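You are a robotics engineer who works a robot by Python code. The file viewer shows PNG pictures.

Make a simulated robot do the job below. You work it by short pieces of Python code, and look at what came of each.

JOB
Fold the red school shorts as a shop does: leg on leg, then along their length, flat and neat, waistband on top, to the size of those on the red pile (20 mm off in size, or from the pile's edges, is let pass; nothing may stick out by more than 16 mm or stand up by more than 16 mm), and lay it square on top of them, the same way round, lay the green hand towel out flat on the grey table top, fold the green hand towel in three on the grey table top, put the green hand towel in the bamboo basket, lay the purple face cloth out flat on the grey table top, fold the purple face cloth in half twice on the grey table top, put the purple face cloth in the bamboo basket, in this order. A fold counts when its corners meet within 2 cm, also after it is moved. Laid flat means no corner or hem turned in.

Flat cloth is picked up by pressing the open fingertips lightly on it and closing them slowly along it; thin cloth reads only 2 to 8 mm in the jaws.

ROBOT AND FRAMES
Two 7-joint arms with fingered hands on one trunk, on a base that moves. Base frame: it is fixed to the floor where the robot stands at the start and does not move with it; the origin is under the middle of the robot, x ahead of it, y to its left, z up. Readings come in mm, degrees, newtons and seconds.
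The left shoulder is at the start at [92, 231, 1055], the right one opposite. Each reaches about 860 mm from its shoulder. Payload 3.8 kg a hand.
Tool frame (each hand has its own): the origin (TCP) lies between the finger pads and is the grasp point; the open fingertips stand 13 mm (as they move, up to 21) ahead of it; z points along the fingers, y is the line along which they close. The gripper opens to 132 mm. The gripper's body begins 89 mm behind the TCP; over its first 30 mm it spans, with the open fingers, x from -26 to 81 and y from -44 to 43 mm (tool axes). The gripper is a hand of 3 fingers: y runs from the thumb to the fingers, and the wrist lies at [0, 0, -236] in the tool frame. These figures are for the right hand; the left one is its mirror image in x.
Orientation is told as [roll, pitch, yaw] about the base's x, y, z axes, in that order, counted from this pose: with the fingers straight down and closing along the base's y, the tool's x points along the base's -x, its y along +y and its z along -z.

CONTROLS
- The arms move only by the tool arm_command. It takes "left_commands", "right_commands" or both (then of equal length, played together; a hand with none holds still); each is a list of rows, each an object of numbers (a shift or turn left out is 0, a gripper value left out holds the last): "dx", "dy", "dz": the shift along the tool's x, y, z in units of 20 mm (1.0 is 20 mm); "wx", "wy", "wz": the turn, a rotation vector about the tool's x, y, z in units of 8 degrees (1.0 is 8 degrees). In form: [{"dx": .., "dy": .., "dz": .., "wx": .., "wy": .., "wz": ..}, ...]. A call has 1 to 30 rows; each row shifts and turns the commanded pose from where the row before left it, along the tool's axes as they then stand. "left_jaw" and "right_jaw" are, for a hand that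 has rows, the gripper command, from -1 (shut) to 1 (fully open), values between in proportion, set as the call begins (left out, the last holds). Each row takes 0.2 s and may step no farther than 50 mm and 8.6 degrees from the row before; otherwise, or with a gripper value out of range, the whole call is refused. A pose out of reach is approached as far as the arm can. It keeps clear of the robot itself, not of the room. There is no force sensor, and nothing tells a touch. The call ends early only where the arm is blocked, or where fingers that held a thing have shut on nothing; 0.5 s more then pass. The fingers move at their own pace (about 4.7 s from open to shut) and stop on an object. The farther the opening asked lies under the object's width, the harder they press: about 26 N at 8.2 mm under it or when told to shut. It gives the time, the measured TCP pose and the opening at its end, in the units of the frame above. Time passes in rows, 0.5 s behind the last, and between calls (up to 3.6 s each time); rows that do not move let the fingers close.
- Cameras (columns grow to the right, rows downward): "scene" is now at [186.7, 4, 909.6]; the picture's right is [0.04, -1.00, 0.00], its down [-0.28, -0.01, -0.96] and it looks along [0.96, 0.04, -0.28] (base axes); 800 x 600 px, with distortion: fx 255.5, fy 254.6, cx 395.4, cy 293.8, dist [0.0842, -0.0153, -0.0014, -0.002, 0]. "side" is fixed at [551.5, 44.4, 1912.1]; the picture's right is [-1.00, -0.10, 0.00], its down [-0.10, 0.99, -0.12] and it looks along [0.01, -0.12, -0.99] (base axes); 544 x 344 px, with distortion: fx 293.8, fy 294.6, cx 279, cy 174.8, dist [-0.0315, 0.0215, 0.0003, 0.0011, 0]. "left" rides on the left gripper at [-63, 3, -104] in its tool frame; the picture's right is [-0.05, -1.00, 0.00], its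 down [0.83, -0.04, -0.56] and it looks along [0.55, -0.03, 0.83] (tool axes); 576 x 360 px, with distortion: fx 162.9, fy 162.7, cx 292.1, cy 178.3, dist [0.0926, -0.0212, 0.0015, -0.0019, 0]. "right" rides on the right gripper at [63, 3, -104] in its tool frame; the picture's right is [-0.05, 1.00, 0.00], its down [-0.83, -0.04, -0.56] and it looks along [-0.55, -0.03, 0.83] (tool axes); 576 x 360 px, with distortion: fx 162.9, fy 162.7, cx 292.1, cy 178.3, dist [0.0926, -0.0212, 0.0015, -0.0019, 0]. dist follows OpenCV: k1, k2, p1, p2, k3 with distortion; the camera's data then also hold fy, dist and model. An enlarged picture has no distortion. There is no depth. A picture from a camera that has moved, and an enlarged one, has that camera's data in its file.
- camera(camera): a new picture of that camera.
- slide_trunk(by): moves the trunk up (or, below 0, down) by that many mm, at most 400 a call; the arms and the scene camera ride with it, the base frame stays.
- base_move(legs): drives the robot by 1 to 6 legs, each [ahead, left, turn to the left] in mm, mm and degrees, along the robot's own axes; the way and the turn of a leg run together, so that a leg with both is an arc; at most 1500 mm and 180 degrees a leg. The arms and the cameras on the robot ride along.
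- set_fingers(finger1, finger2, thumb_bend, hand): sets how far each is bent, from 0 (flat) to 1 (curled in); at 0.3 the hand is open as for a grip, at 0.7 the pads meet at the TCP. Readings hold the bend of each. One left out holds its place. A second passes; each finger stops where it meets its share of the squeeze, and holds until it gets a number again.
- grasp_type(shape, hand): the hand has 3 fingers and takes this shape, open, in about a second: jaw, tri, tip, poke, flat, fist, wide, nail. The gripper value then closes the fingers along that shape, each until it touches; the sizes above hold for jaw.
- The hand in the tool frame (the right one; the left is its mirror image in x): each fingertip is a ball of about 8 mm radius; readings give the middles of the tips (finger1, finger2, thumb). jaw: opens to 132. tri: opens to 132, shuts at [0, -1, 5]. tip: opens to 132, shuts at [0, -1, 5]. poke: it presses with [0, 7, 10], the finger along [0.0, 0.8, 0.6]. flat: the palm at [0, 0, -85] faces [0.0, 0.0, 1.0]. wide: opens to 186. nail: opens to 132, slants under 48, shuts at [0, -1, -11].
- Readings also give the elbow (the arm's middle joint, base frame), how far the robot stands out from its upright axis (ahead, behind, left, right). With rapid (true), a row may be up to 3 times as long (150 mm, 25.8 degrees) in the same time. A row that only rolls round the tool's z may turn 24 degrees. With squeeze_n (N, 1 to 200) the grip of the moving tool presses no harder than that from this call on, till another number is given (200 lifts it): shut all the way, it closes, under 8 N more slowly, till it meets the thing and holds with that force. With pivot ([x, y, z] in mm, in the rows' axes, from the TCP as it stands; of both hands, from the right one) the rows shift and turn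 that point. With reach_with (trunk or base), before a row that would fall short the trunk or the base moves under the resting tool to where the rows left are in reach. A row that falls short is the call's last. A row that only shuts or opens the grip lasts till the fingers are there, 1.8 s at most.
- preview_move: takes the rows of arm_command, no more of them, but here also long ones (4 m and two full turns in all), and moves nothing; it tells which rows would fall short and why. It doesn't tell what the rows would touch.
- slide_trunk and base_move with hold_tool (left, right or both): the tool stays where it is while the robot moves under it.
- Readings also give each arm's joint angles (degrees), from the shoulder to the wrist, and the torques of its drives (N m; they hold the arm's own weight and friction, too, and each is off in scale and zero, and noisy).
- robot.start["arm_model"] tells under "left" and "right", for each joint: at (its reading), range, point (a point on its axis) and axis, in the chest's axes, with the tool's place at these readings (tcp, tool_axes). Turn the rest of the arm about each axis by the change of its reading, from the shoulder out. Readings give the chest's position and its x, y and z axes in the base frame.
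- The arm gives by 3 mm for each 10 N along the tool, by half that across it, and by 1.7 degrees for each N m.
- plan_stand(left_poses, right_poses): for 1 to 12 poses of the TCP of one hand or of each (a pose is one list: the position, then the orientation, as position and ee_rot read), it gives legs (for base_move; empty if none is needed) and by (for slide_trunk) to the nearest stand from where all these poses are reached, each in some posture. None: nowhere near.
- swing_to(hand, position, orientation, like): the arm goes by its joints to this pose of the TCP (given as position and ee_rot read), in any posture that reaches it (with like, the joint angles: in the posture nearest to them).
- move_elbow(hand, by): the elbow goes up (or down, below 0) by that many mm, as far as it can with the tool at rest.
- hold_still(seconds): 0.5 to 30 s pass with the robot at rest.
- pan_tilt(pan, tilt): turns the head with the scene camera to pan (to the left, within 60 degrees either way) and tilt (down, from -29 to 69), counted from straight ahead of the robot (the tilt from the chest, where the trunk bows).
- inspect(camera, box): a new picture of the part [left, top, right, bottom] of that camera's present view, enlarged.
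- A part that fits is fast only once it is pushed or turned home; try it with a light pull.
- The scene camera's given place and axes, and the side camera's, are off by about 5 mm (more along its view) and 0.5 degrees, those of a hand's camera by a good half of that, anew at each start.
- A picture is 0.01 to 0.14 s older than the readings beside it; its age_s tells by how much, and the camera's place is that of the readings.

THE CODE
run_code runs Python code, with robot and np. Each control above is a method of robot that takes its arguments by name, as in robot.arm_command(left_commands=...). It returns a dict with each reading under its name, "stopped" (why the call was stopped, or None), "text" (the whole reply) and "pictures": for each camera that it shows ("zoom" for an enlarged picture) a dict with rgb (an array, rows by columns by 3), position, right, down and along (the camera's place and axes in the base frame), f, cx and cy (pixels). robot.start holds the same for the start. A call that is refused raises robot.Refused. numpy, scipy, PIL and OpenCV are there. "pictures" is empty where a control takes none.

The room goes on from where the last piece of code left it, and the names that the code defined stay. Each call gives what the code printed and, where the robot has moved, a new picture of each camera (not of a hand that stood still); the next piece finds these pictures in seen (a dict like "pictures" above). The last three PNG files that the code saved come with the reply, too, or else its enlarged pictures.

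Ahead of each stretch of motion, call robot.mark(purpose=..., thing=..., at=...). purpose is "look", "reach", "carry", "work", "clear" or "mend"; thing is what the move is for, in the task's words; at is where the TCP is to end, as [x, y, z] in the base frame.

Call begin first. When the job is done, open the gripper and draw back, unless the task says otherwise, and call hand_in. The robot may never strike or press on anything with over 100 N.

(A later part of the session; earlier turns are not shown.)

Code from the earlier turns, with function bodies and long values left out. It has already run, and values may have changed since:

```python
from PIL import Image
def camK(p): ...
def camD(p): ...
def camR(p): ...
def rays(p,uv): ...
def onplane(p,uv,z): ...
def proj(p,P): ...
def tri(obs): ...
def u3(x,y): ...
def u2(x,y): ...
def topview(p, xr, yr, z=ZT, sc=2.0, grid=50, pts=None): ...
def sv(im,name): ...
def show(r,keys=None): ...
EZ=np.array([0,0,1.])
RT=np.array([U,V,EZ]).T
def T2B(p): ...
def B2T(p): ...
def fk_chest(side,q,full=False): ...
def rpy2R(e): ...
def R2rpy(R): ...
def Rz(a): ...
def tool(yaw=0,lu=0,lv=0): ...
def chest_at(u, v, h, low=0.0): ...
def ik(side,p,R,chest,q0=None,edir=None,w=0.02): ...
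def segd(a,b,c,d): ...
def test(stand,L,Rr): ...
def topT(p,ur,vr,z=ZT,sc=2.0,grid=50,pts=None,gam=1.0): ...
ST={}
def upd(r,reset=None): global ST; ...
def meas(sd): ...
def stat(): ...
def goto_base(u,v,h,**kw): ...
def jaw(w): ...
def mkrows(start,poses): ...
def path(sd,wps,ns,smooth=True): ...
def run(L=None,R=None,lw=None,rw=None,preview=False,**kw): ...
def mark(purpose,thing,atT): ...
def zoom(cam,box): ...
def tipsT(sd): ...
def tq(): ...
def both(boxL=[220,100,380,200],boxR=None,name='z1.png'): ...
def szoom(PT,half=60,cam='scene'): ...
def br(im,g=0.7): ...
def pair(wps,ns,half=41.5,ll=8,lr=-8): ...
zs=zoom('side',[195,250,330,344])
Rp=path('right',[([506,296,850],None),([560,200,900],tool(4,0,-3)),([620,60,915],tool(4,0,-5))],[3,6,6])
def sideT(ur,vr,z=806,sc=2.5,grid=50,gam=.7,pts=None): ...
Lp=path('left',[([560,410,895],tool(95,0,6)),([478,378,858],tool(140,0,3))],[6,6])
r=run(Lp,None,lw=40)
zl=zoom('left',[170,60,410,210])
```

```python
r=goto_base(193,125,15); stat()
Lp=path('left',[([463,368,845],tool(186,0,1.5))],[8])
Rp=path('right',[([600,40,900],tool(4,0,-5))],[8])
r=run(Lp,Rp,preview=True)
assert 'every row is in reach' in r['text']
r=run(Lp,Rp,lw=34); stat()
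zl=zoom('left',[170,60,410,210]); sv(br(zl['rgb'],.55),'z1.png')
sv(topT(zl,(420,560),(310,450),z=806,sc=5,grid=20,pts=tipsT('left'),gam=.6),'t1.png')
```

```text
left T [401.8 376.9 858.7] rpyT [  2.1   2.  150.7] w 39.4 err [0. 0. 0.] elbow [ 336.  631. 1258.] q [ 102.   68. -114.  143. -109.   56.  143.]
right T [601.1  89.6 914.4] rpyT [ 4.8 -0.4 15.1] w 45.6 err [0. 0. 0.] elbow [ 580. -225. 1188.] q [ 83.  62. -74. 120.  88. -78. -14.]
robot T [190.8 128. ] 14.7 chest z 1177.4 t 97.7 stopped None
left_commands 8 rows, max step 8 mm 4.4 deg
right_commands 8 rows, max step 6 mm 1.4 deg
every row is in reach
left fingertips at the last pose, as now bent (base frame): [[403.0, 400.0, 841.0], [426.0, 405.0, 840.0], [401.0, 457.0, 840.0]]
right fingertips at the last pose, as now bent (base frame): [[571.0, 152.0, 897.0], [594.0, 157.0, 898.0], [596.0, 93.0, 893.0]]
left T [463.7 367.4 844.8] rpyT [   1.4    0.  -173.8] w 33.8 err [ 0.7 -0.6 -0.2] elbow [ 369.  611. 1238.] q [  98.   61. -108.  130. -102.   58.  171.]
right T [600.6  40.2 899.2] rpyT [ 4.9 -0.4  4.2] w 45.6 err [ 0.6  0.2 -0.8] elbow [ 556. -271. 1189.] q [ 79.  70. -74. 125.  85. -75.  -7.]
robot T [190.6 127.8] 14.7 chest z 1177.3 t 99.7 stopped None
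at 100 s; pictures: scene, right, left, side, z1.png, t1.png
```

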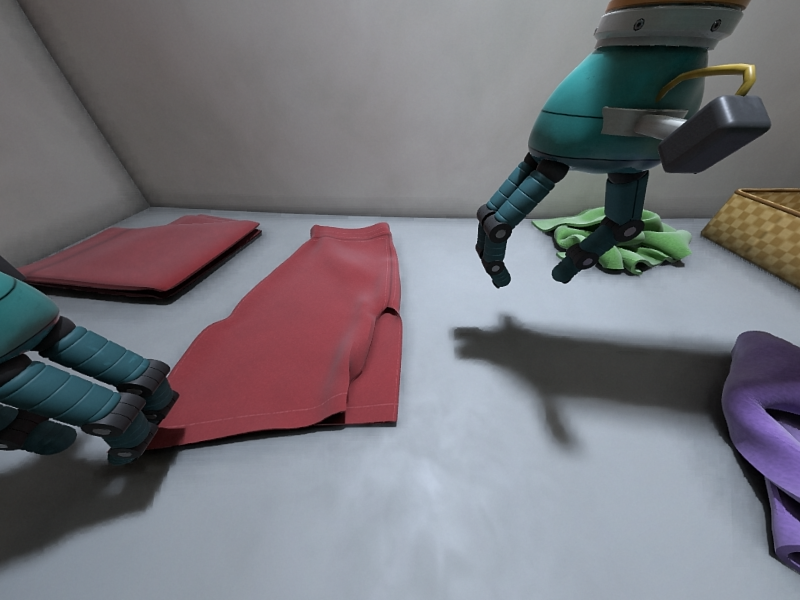

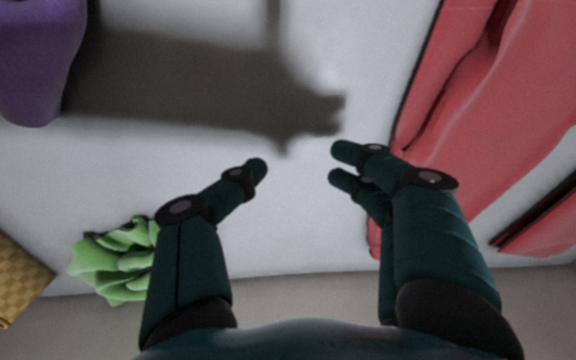

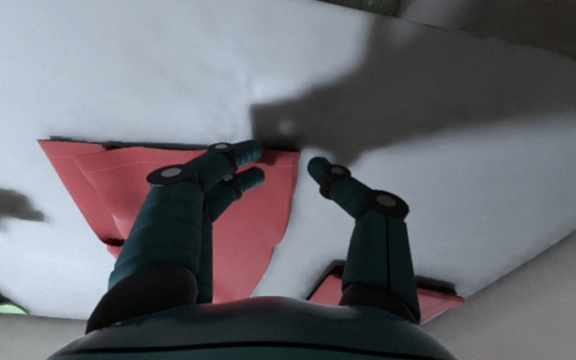

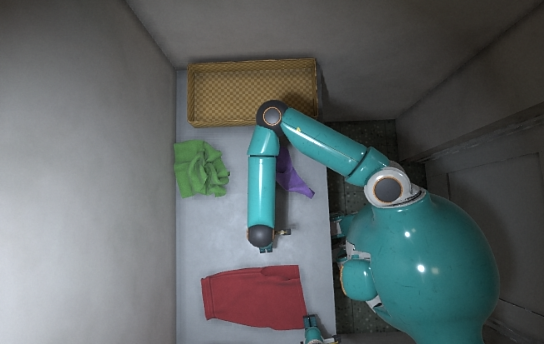

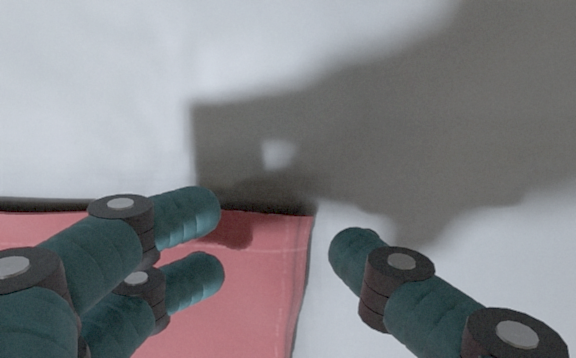

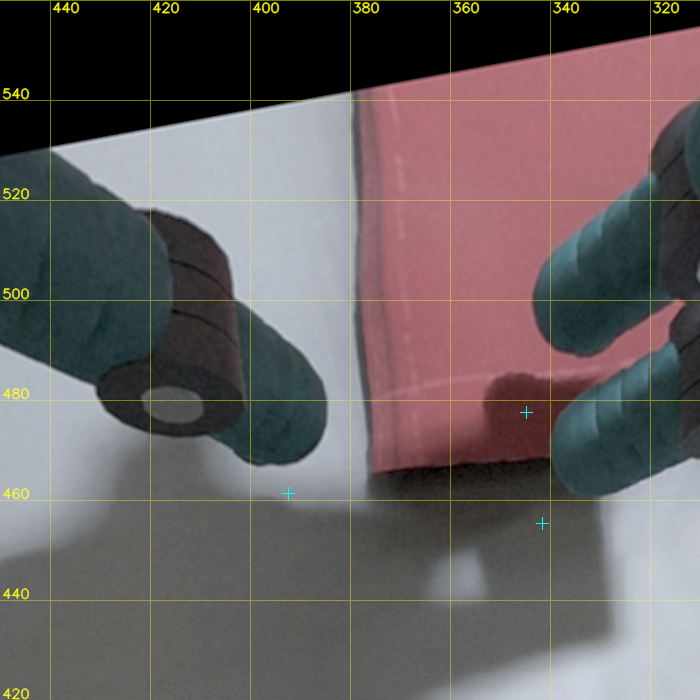

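```python
Lp=path('left',[([468,364,828],tool(184,0,2.5)),([468,364,817.5],None)],[2,3])
r=run(Lp,None); stat()
Lp=path('left',[([469,356,818],tool(184,0,5)),(None,None)],[6,2],smooth=False)
r=run(Lp,None,lw=0.7,squeeze_n=14); stat(); print(ST['left_fingertips'])
Lp=path('left',[([470,354,835],None),([482,342,875],tool(175,0,3))],[2,3])
r=run(Lp,None); stat(); print(ST['left_fingertips'])
sv(br(zoom('left',[170,60,410,210])['rgb'],.55),'z1.png')
sv(br(zoom('scene',[60,280,420,500])['rgb'],.5),'z2.png')
```

```text
left T [468.8 363.5 819.2] rpyT [   2.8    0.1 -176.1] w 34.2 err [ 0.8 -0.5  1.7] elbow [ 378.  606. 1222.] q [  96.   59. -110.  126. -104.   54.  169.]
right T [600.2  40.4 899.6] rpyT [ 4.9 -0.3  4.2] w 45.6 err [ 0.2  0.4 -0.4] elbow [ 556. -271. 1189.] q [ 79.  70. -74. 125.  85. -75.  -7.]
robot T [190.6 127.8] 14.7 chest z 1177.4 t 101.2 stopped None
left T [469.5 355.6 819.2] rpyT [   5.2   -0.2 -175.9] w 0.0 err [ 0.5 -0.4  1.2] elbow [ 375.  609. 1219.] q [  95.   59. -109.  126. -104.   53.  168.]
right T [600.3  40.2 899.8] rpyT [ 4.9 -0.4  4.2] w 45.6 err [ 0.3  0.2 -0.2] elbow [ 556. -271. 1189.] q [ 79.  70. -74. 125.  85. -75.  -7.]
robot T [190.6 127.8] 14.7 chest z 1177.3 t 103.3 stopped None
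[[-12.0, -0.5, 5.4], [12.7, 13.0, 4.0], [-0.3, -4.2, 2.8]]
left T [482.  342.5 874.3] rpyT [  2.9   0.4 174.9] w 0.0 err [-0.   0.5 -0.7] elbow [ 383.  594. 1258.] q [ 103.   58. -106.  127.  -94.   58.  158.]
right T [600.3  40.6 899.3] rpyT [ 4.9 -0.3  4.2] w 45.6 err [ 0.3  0.6 -0.7] elbow [ 556. -270. 1189.] q [ 79.  70. -74. 125.  85. -75.  -7.]
robot T [190.6 127.8] 14.7 chest z 1177.3 t 105.0 stopped None
[[-11.8, -1.2, 4.9], [11.9, 11.0, 4.2], [-0.2, -3.0, 3.6]]
at 105 s; pictures: scene, left, side, z1.png, z2.png
```

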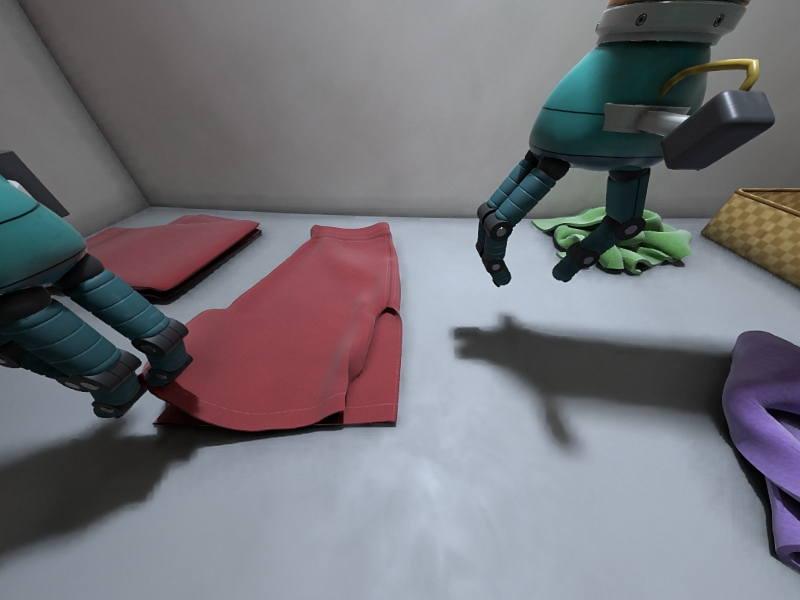

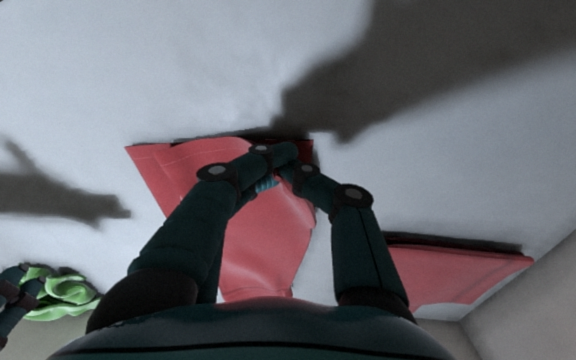

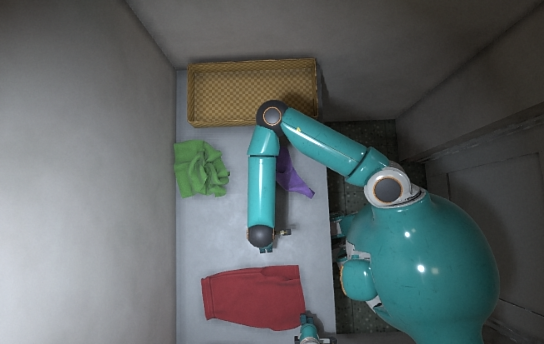

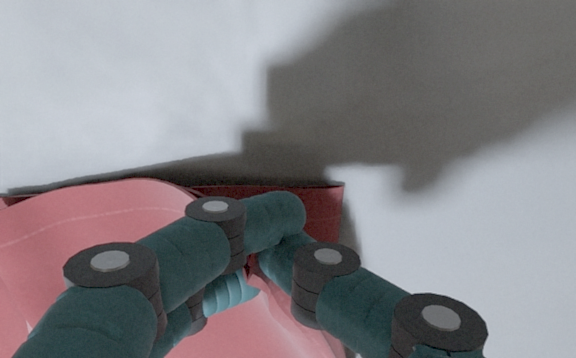

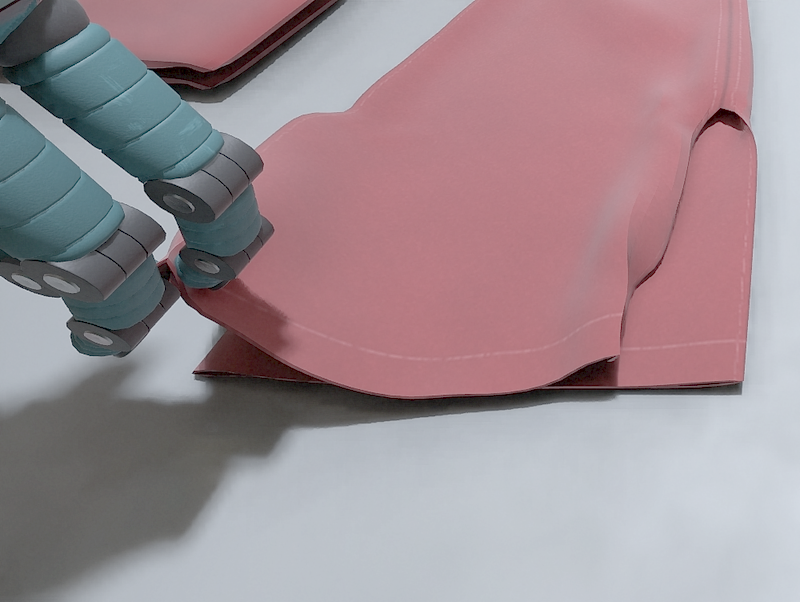

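```python
Lp=path('left',[([512,320,950],tool(172,-2,3)),([575,275,1015],tool(170,-8,3)),([665,205,1045],tool(168,-15,3))],[5,6,6])
r=run(Lp,None,preview=True)
assert 'every row is in reach' in r['text']
r=run(Lp,None); stat(); print(ST['left_fingertips'])
sv(br(zoom('scene',[200,40,560,420])['rgb'],.5),'z2.png')
sv(br(zoom('right',[330,0,576,260])['rgb'],.5),'z1.png')
```

```text
left_commands 17 rows, max step 22 mm 1.2 deg
every row is in reach
left fingertips at the last pose, as now bent (base frame): [[620.0, 298.0, 1037.0], [642.0, 285.0, 1044.0], [631.0, 300.0, 1042.0]]
left T [ 665.5  205.9 1044.5] rpyT [ -0.2  15.3 168.1] w 0.0 err [ 0.5  0.9 -0.5] elbow [ 444.  465. 1324.] q [119.  36. -91.  93. -79.  69. 144.]
right T [600.4  40.7 900. ] rpyT [ 4.9 -0.4  4.2] w 45.6 err [0.4 0.7 0. ] elbow [ 556. -270. 1190.] q [ 78.  70. -74. 125.  85. -75.  -7.]
robot T [190.6 127.8] 14.7 chest z 1178.1 t 109.2 stopped None
[[-11.8, -1.2, 4.9], [11.9, 11.0, 4.2], [-0.2, -3.0, 3.6]]
at 111 s; pictures: scene, left, side, z2.png, z1.png
```

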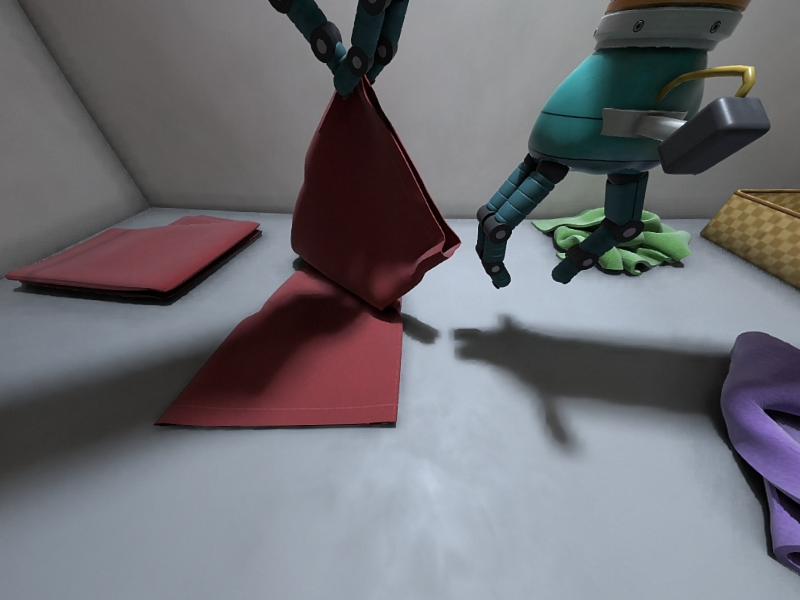

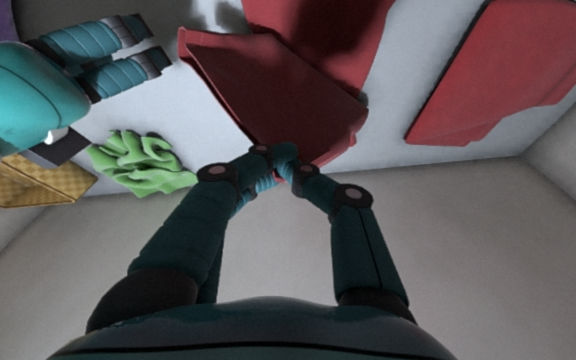

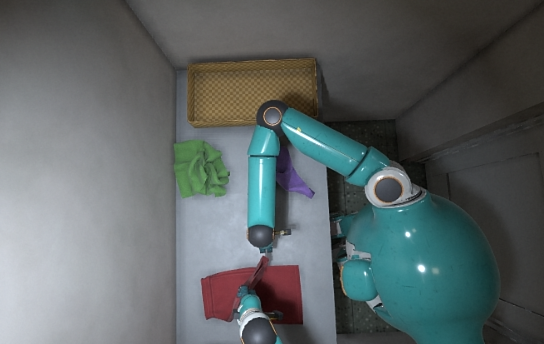

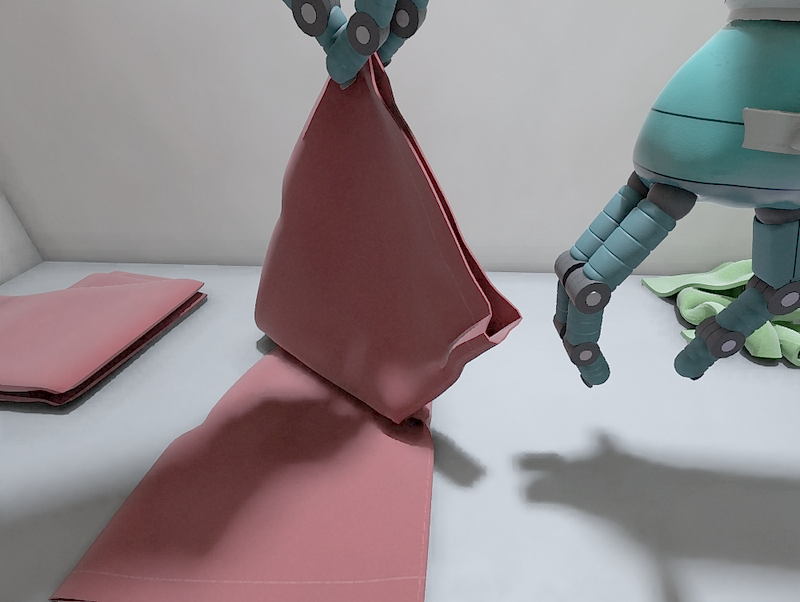

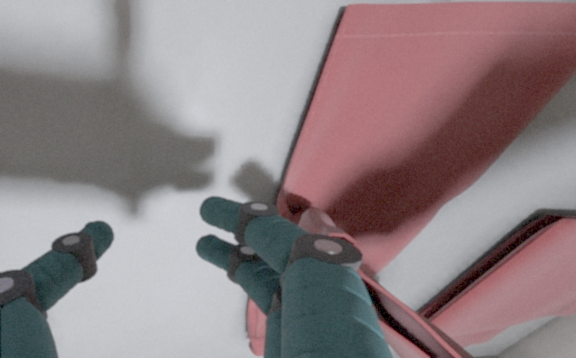

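```python
def enh(a,g=.5,k=1.3,o=.12): return (255*np.clip((a/255)**g*k-o,0,1)).astype(np.uint8)
Zq=zoom('scene',[360,205,480,325]); sv(enh(Zq['rgb']),'z1.png')
Zl=zoom('left',[165,10,305,110]); Image.fromarray(enh(Zl['rgb'])).resize((1440,900),Image.LANCZOS).save('z2.png')
sv(sideT((520,780),(80,340),z=850,sc=3.5,grid=20),'t2.png')
```

```text
at 112 s; pictures: z1.png, z2.png, t2.png
```

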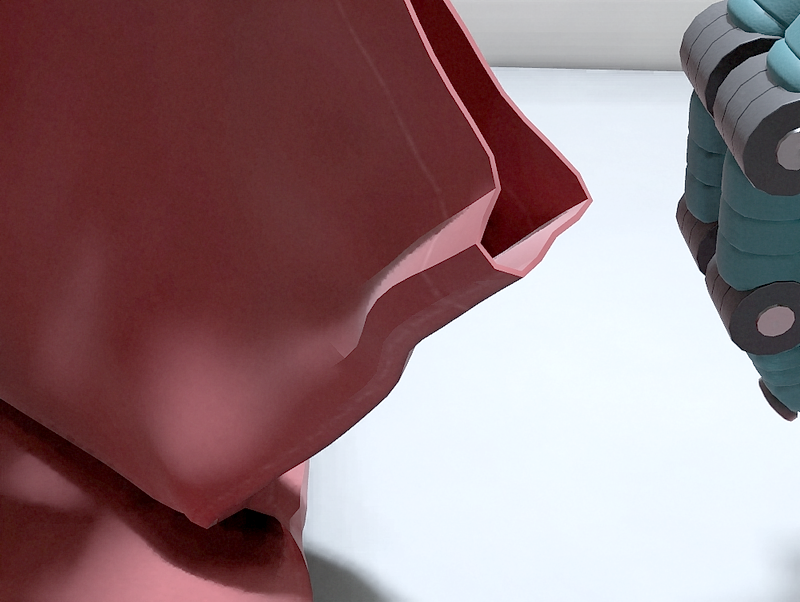

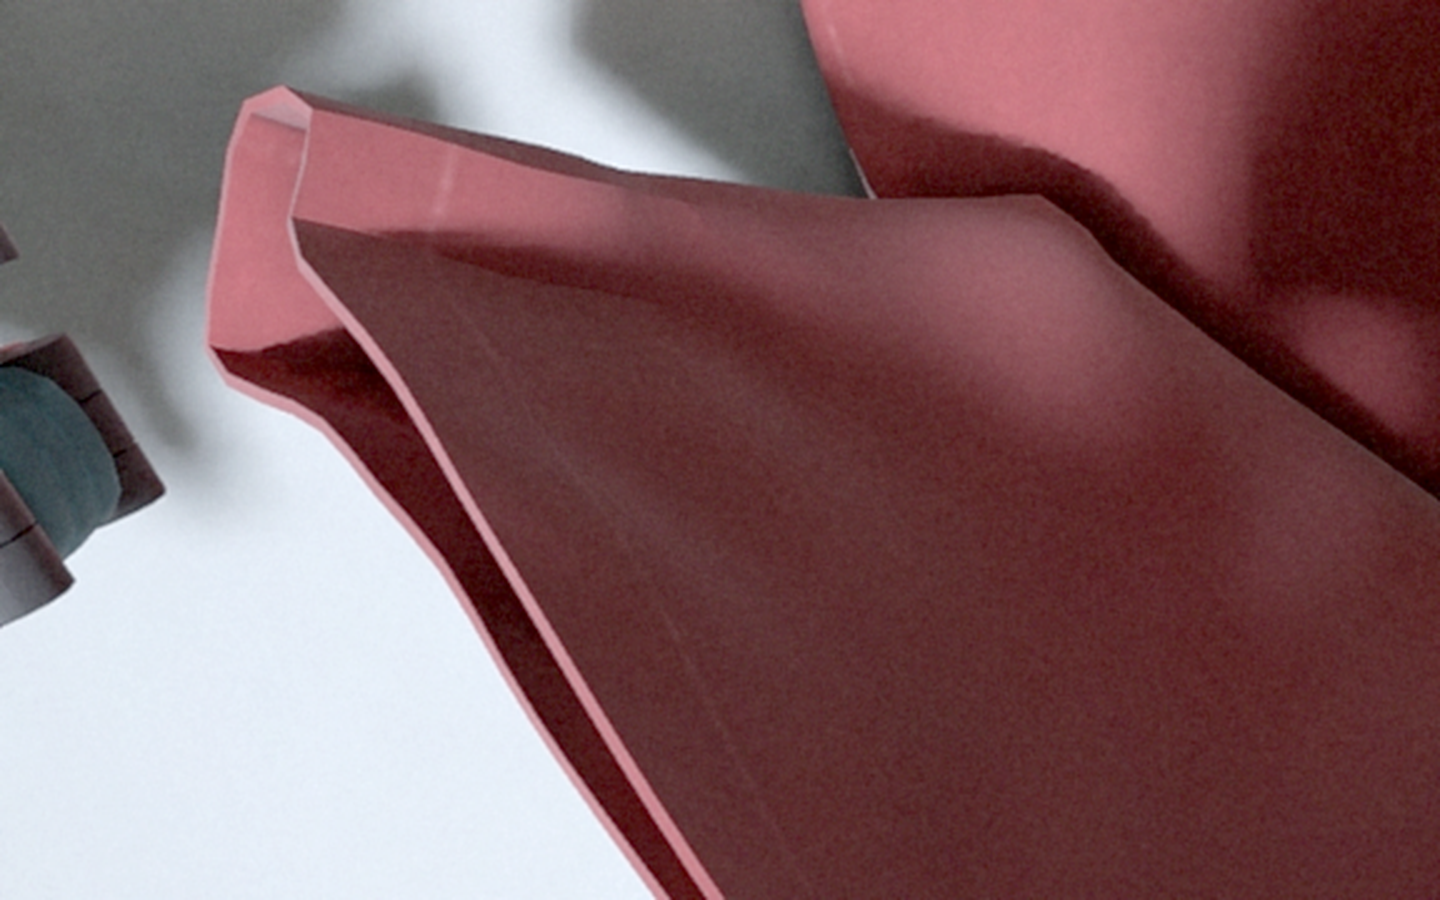

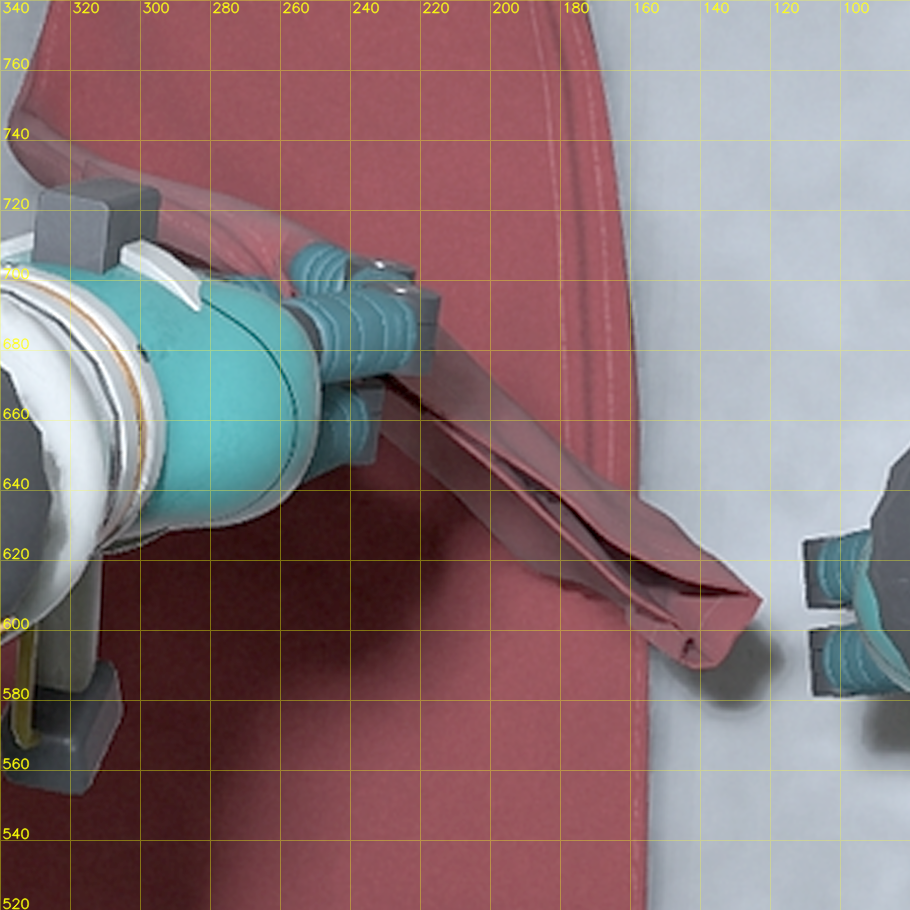

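```python
def u25(x,y): return ((x+.5)/2.5-.5,(y+.5)/2.5-.5)
Zs=zoom('side',[240,245,290,295]); sv(enh(Zs['rgb'],.6,1.2,.1),'z1.png')
for n,a,b in [('heel',(591,200),(207,347)),('toe',(522,276),(243,102)),('toe2',(481,244),(310,112)),('crease',(497,190),(290,217)),('crotchbend',(207,527),(1040,197))]:
    X,e=tri([(Zq,a),(Zl,u25(*b))]); print(n,B2T(X),e,proj(Zs,X))
Zw=zoom('scene',[330,60,480,280]); sv(enh(Zw['rgb']),'z2.png')
```

```text
heel [605.  106.8 921.9] [5.0, 5.0] [[271.1  67.9]]
toe [587.6 120.3 915.6] [5.3, 5.3] [[308.8  93.2]]
toe2 [589.1 128.5 920.9] [4.9, 4.9] [[306.  112.8]]
crease [595.6 125.8 928.6] [5.1, 5.1] [[291.6 110.2]]
crotchbend [620.5 184.9 816.7] [4.4, 4.4] [[256.5 192.2]]
at 112 s; pictures: z1.png, z2.png
```

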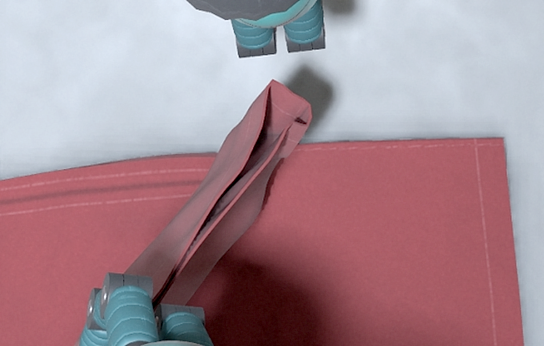

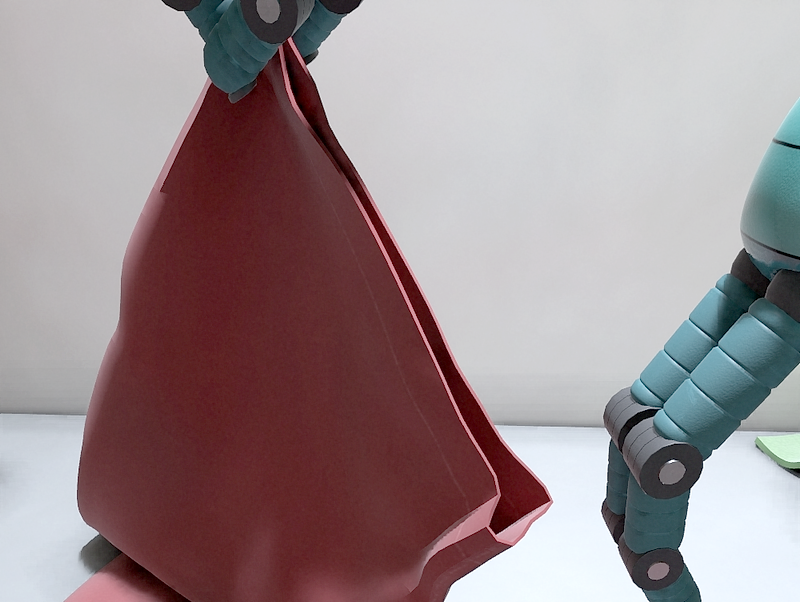

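```python
pts={}
for n,a,c in [('heel',(591,200),(272,80)),('toe',(522,276),(308,113)),('crease',(497,190),(292,122))]:
    X,e=tri([(Zq,a),(Zs,c)]); pts[n]=B2T(X); print(n,B2T(X),e)
def nrm(a): a=np.array(a,float); return a/np.linalg.norm(a)
def frameT(zdir,ydir):
    z=nrm(zdir); y=np.array(ydir,float); y=nrm(y-z*(y@z)); return RT@np.array([np.cross(y,z),y,z]).T
Lpin=np.array([667,208,1037.]); cr=pts['crease']
d=nrm(cr-Lpin); h=nrm([-d[0],-d[1],0]); n_=np.array([-h[1],h[0],0]); m=np.cross(d,n_); m=m*np.sign(m@h)
print(d*100,m*100,n_*100)
RG=frameT(m,n_); print(R2rpy(RT.T@RG))
Pg0=cr-42*d+12*m-5*n_
Rp=path('right',[([585,60,965],tool(25,-14,-16)),(Pg0-42*m,RG)],[5,6])
r=run(None,Rp,preview=True)
assert 'every row is in reach' in r['text']
r=run(None,Rp,rw=40); stat()
sv(enh(zoom('right',[170,40,410,260])['rgb']),'z1.png')
sv(enh(zoom('scene',[330,60,560,290])['rgb']),'z2.png')
```

```text
heel [604.6 112.  919.6] [0.9, 0.9]
toe [587.7 127.4 913.6] [2.6, 2.6]
crease [595.5 131.  926.1] [0.7, 0.7]
[-46.8 -50.4 -72.6] [ 49.4  53.2 -68.8] [-73.3  68.    0. ]
[  0.  -46.5  47.2]
right_commands 11 rows, max step 19 mm 5.6 deg
right hand would fall short: row 8, 9 (row 8: joint 4, 6 at its end (1 is at the shoulder); short by 14.0 mm and 6.0 degrees; another posture of the arm reaches the last pose; with reach_with the robot looks for a place from which the rows are in reach)
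right fingertips at the last pose, as now bent (base frame): [[552.0, 230.0, 965.0], [561.0, 244.0, 982.0], [608.0, 200.0, 974.0]]
Traceback (most recent call last):
  File "code51", line 15, in <module>
    assert 'every row is in reach' in r['text']
           ^^^^^^^^^^^^^^^^^^^^^^^^^^^^^^^^^^^^
AssertionError
at 112 s; pictures: scene, side
```

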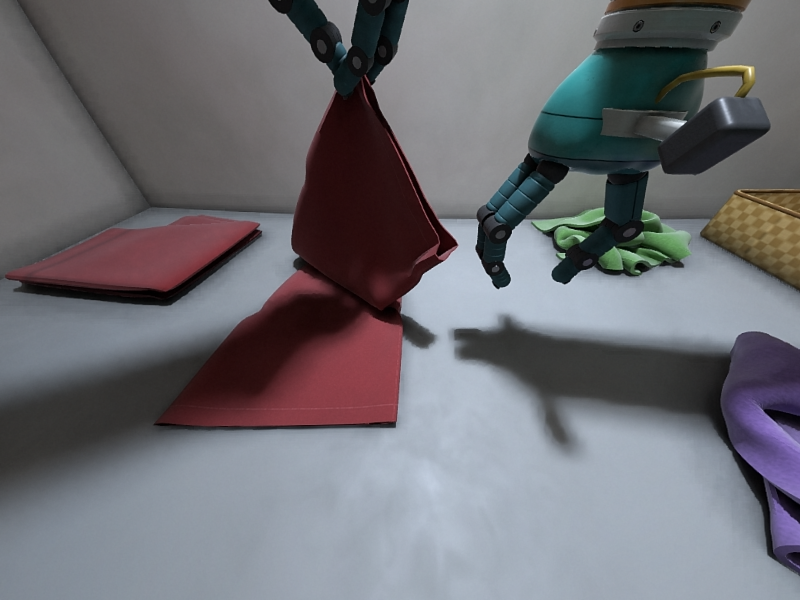

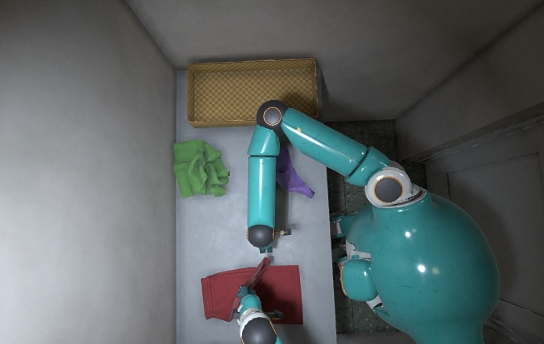

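```python
a_=np.radians(26); RG=frameT(h*np.sin(a_)-EZ*np.cos(a_),n_)
Pg0=cr-42*d+15*m-5*n_
Rp=path('right',[([603,62,965],tool(25,-5,-8)),(Pg0-38*m,RG)],[5,6])
r=run(None,Rp,preview=True)
assert 'every row is in reach' in r['text']
r=run(None,Rp,rw=40); stat()
sv(enh(zoom('right',[170,40,410,260])['rgb']),'z1.png')
sv(enh(zoom('scene',[330,60,560,290])['rgb']),'z2.png')
```

```text
right_commands 11 rows, max step 18 mm 4.7 deg
every row is in reach
right fingertips at the last pose, as now bent (base frame): [[553.0, 231.0, 962.0], [565.0, 249.0, 973.0], [610.0, 204.0, 969.0]]
left T [ 665.7  206.1 1044.5] rpyT [ -0.2  15.3 168.1] w 0.0 err [ 0.7  1.1 -0.5] elbow [ 443.  464. 1327.] q [120.  36. -92.  93. -79.  68. 144.]
right T [608.  137.9 971.9] rpyT [ -0.4 -25.9  47.3] w 39.5 err [ 0.5  1.4 -0.5] elbow [ 576. -233. 1207.] q [ 86.  64. -72. 134.  68. -72. -30.]
robot T [190.6 127.8] 14.7 chest z 1178.1 t 114.4 stopped None
at 115 s; pictures: scene, right, side, z1.png, z2.png
```

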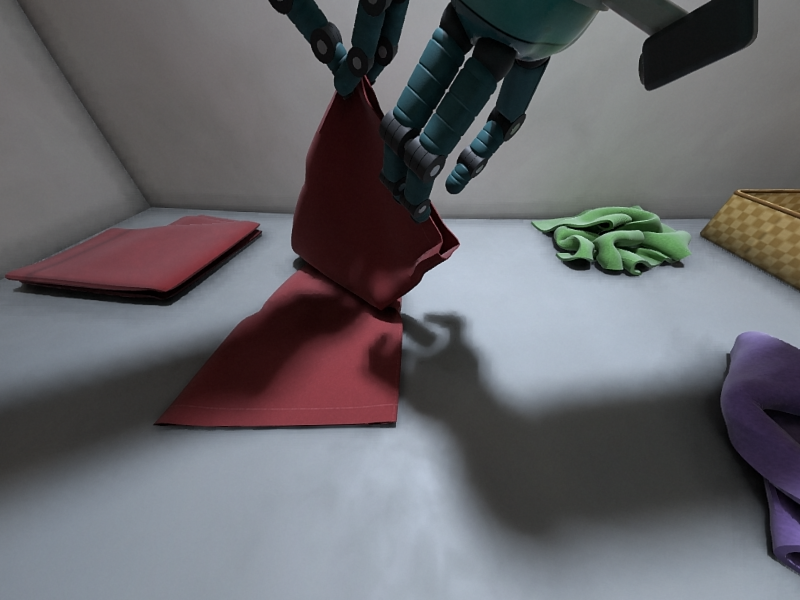

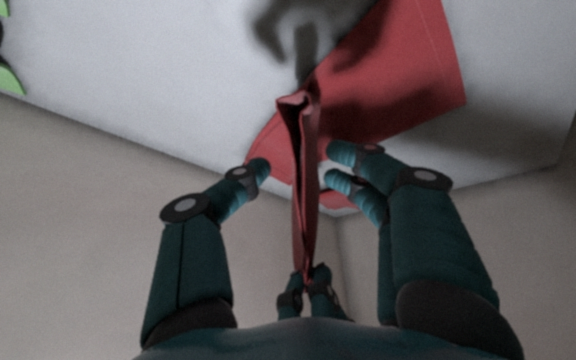

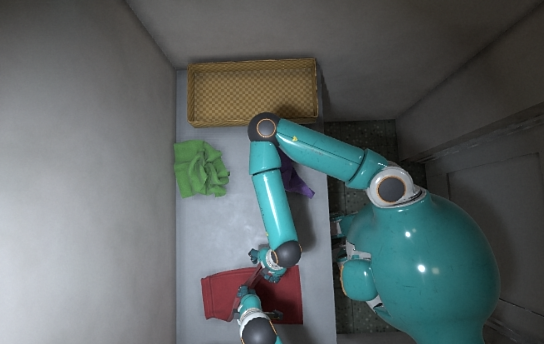

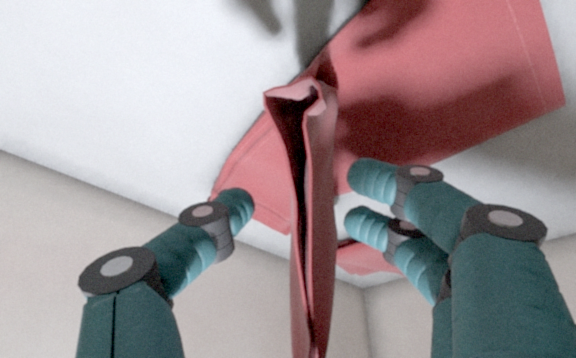

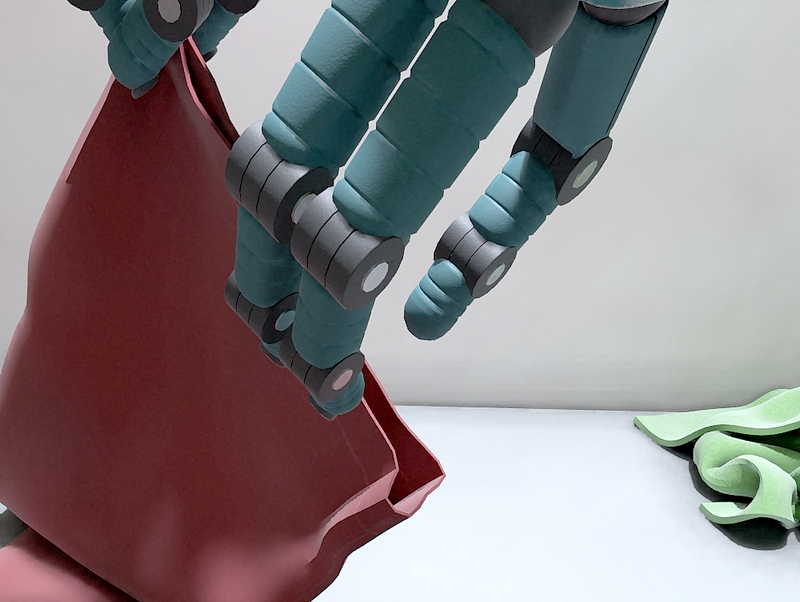

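```python
Pg0=cr-38*d+15*m-2*n_
Rp=path('right',[(Pg0,RG)],[4]); r=run(None,Rp)
Pg1=cr+10*d+15*m-3*n_
Rp=path('right',[(None,None),(Pg1,RG)],[7,10],smooth=False)
r=run(None,Rp,rw=4); stat(); print(ST['right_fingertips'])
sv(enh(zoom('right',[220,80,380,230])['rgb']),'z1.png')
sv(enh(zoom('scene',[360,170,520,320])['rgb']),'z2.png')
sv(enh(zoom('left',[130,0,330,125])['rgb']),'z3.png')
```

```text
left T [ 665.4  205.9 1044.7] rpyT [ -0.2  15.3 168.1] w 0.0 err [ 0.4  0.9 -0.3] elbow [ 443.  464. 1327.] q [120.  36. -92.  93. -79.  68. 144.]
right T [601.  133.3 908.9] rpyT [ -0.3 -26.   47.1] w 2.2 err [0.5 1.4 0.3] elbow [ 575. -234. 1166.] q [ 78.  62. -76. 134.  56. -70. -27.]
robot T [190.6 127.8] 14.7 chest z 1178.1 t 121.0 stopped None
[[12.1, 6.9, 4.9], [-12.0, 10.6, 5.3], [-0.1, -8.9, 4.0]]
at 121 s; pictures: scene, right, side, z1.png, z2.png, z3.png
```

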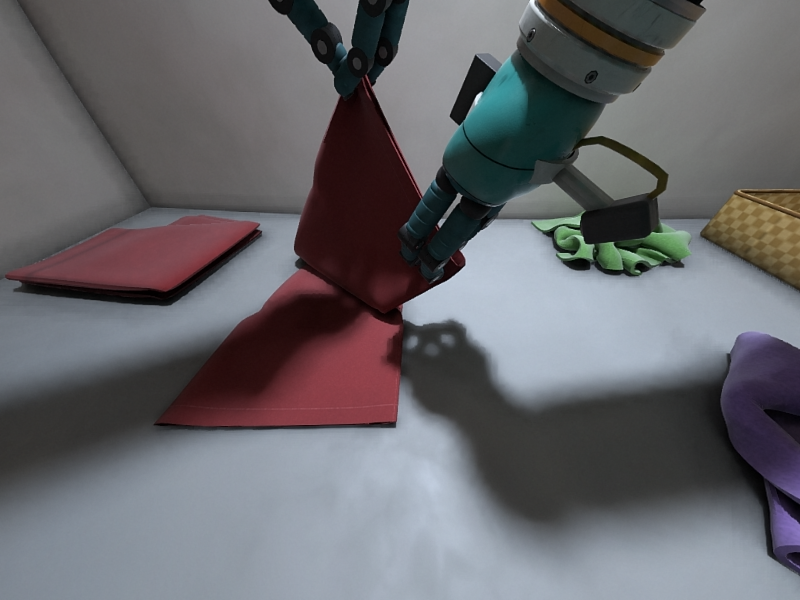

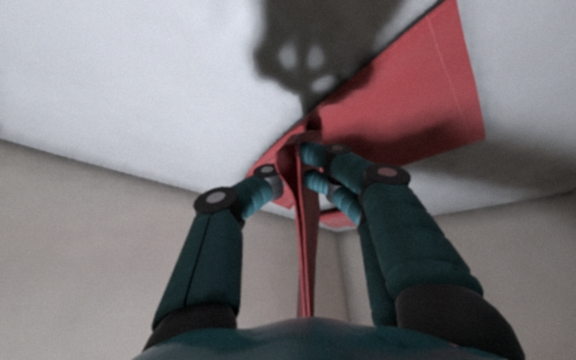

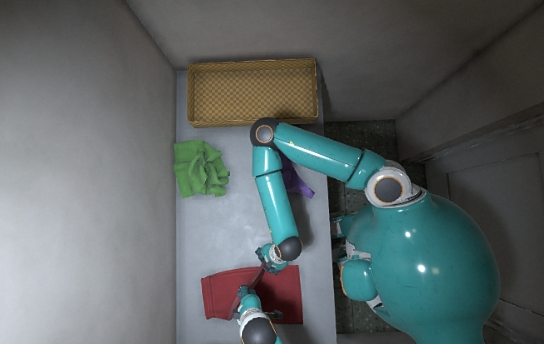

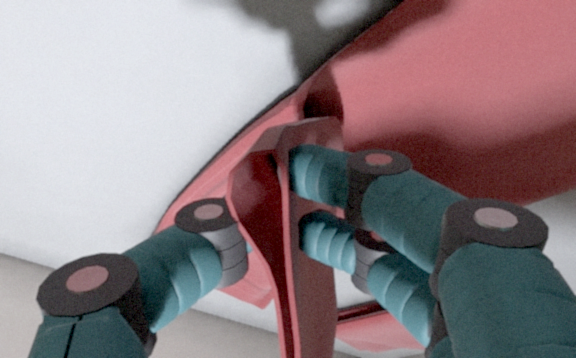

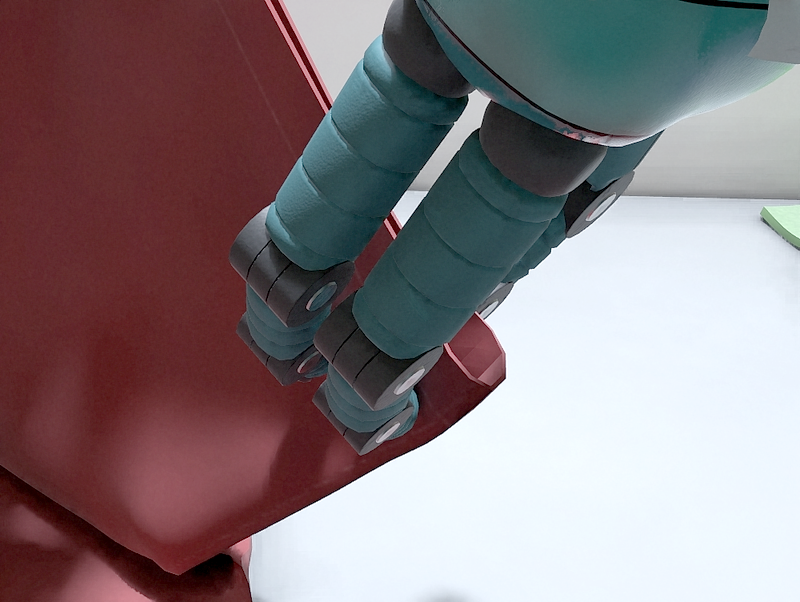

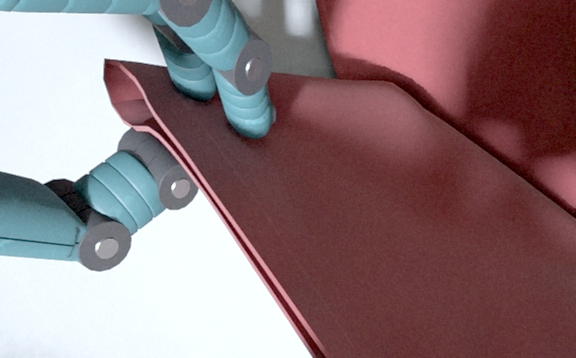

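```python
a_=np.radians(32); RG2=frameT(h*np.sin(a_)-EZ*np.cos(a_),n_)
Rp=path('right',[([592,92,892],None),([582,52,866],RG2)],[4,4])
Lp=path('left',[([655,162,1030],tool(166,-15,3)),([642,120,1010],tool(165,-15,3))],[4,4])
r=run(Lp,Rp,preview=True)
assert 'every row is in reach' in r['text']
r=run(Lp,Rp); stat(); print(ST['right_fingertips'])
sv(enh(zoom('scene',[260,90,600,400])['rgb']),'z2.png')
sv(sideT((440,880),(20,440)),'t2.png')
sv(enh(zoom('right',[220,60,420,230])['rgb']),'z1.png')
```

```text
left_commands 8 rows, max step 12 mm 0.5 deg
right_commands 8 rows, max step 13 mm 1.5 deg
every row is in reach
left fingertips at the last pose, as now bent (base frame): [[610.0, 212.0, 1002.0], [631.0, 197.0, 1009.0], [621.0, 211.0, 1007.0]]
right fingertips at the last pose, as now bent (base frame): [[559.0, 131.0, 855.0], [568.0, 150.0, 868.0], [578.0, 130.0, 862.0]]
left T [ 641.8  121.5 1009.5] rpyT [ -0.7  15.2 165.1] w 0.0 err [-0.2  1.5 -0.5] elbow [ 464.  399. 1313.] q [120.  24. -92.  91. -82.  66. 152.]
right T [581.9  52.7 866.1] rpyT [ -0.1 -31.8  47.4] w 2.2 err [-0.1  0.7  0.1] elbow [ 511. -323. 1157.] q [ 62.  78. -79. 143.  36. -57. -27.]
robot T [190.6 127.8] 14.7 chest z 1178.1 t 123.3 stopped None
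[[12.1, 6.9, 4.9], [-12.0, 10.6, 5.3], [-0.1, -8.9, 4.0]]
at 123 s; pictures: scene, right, left, side, z2.png, t2.png, z1.png
```

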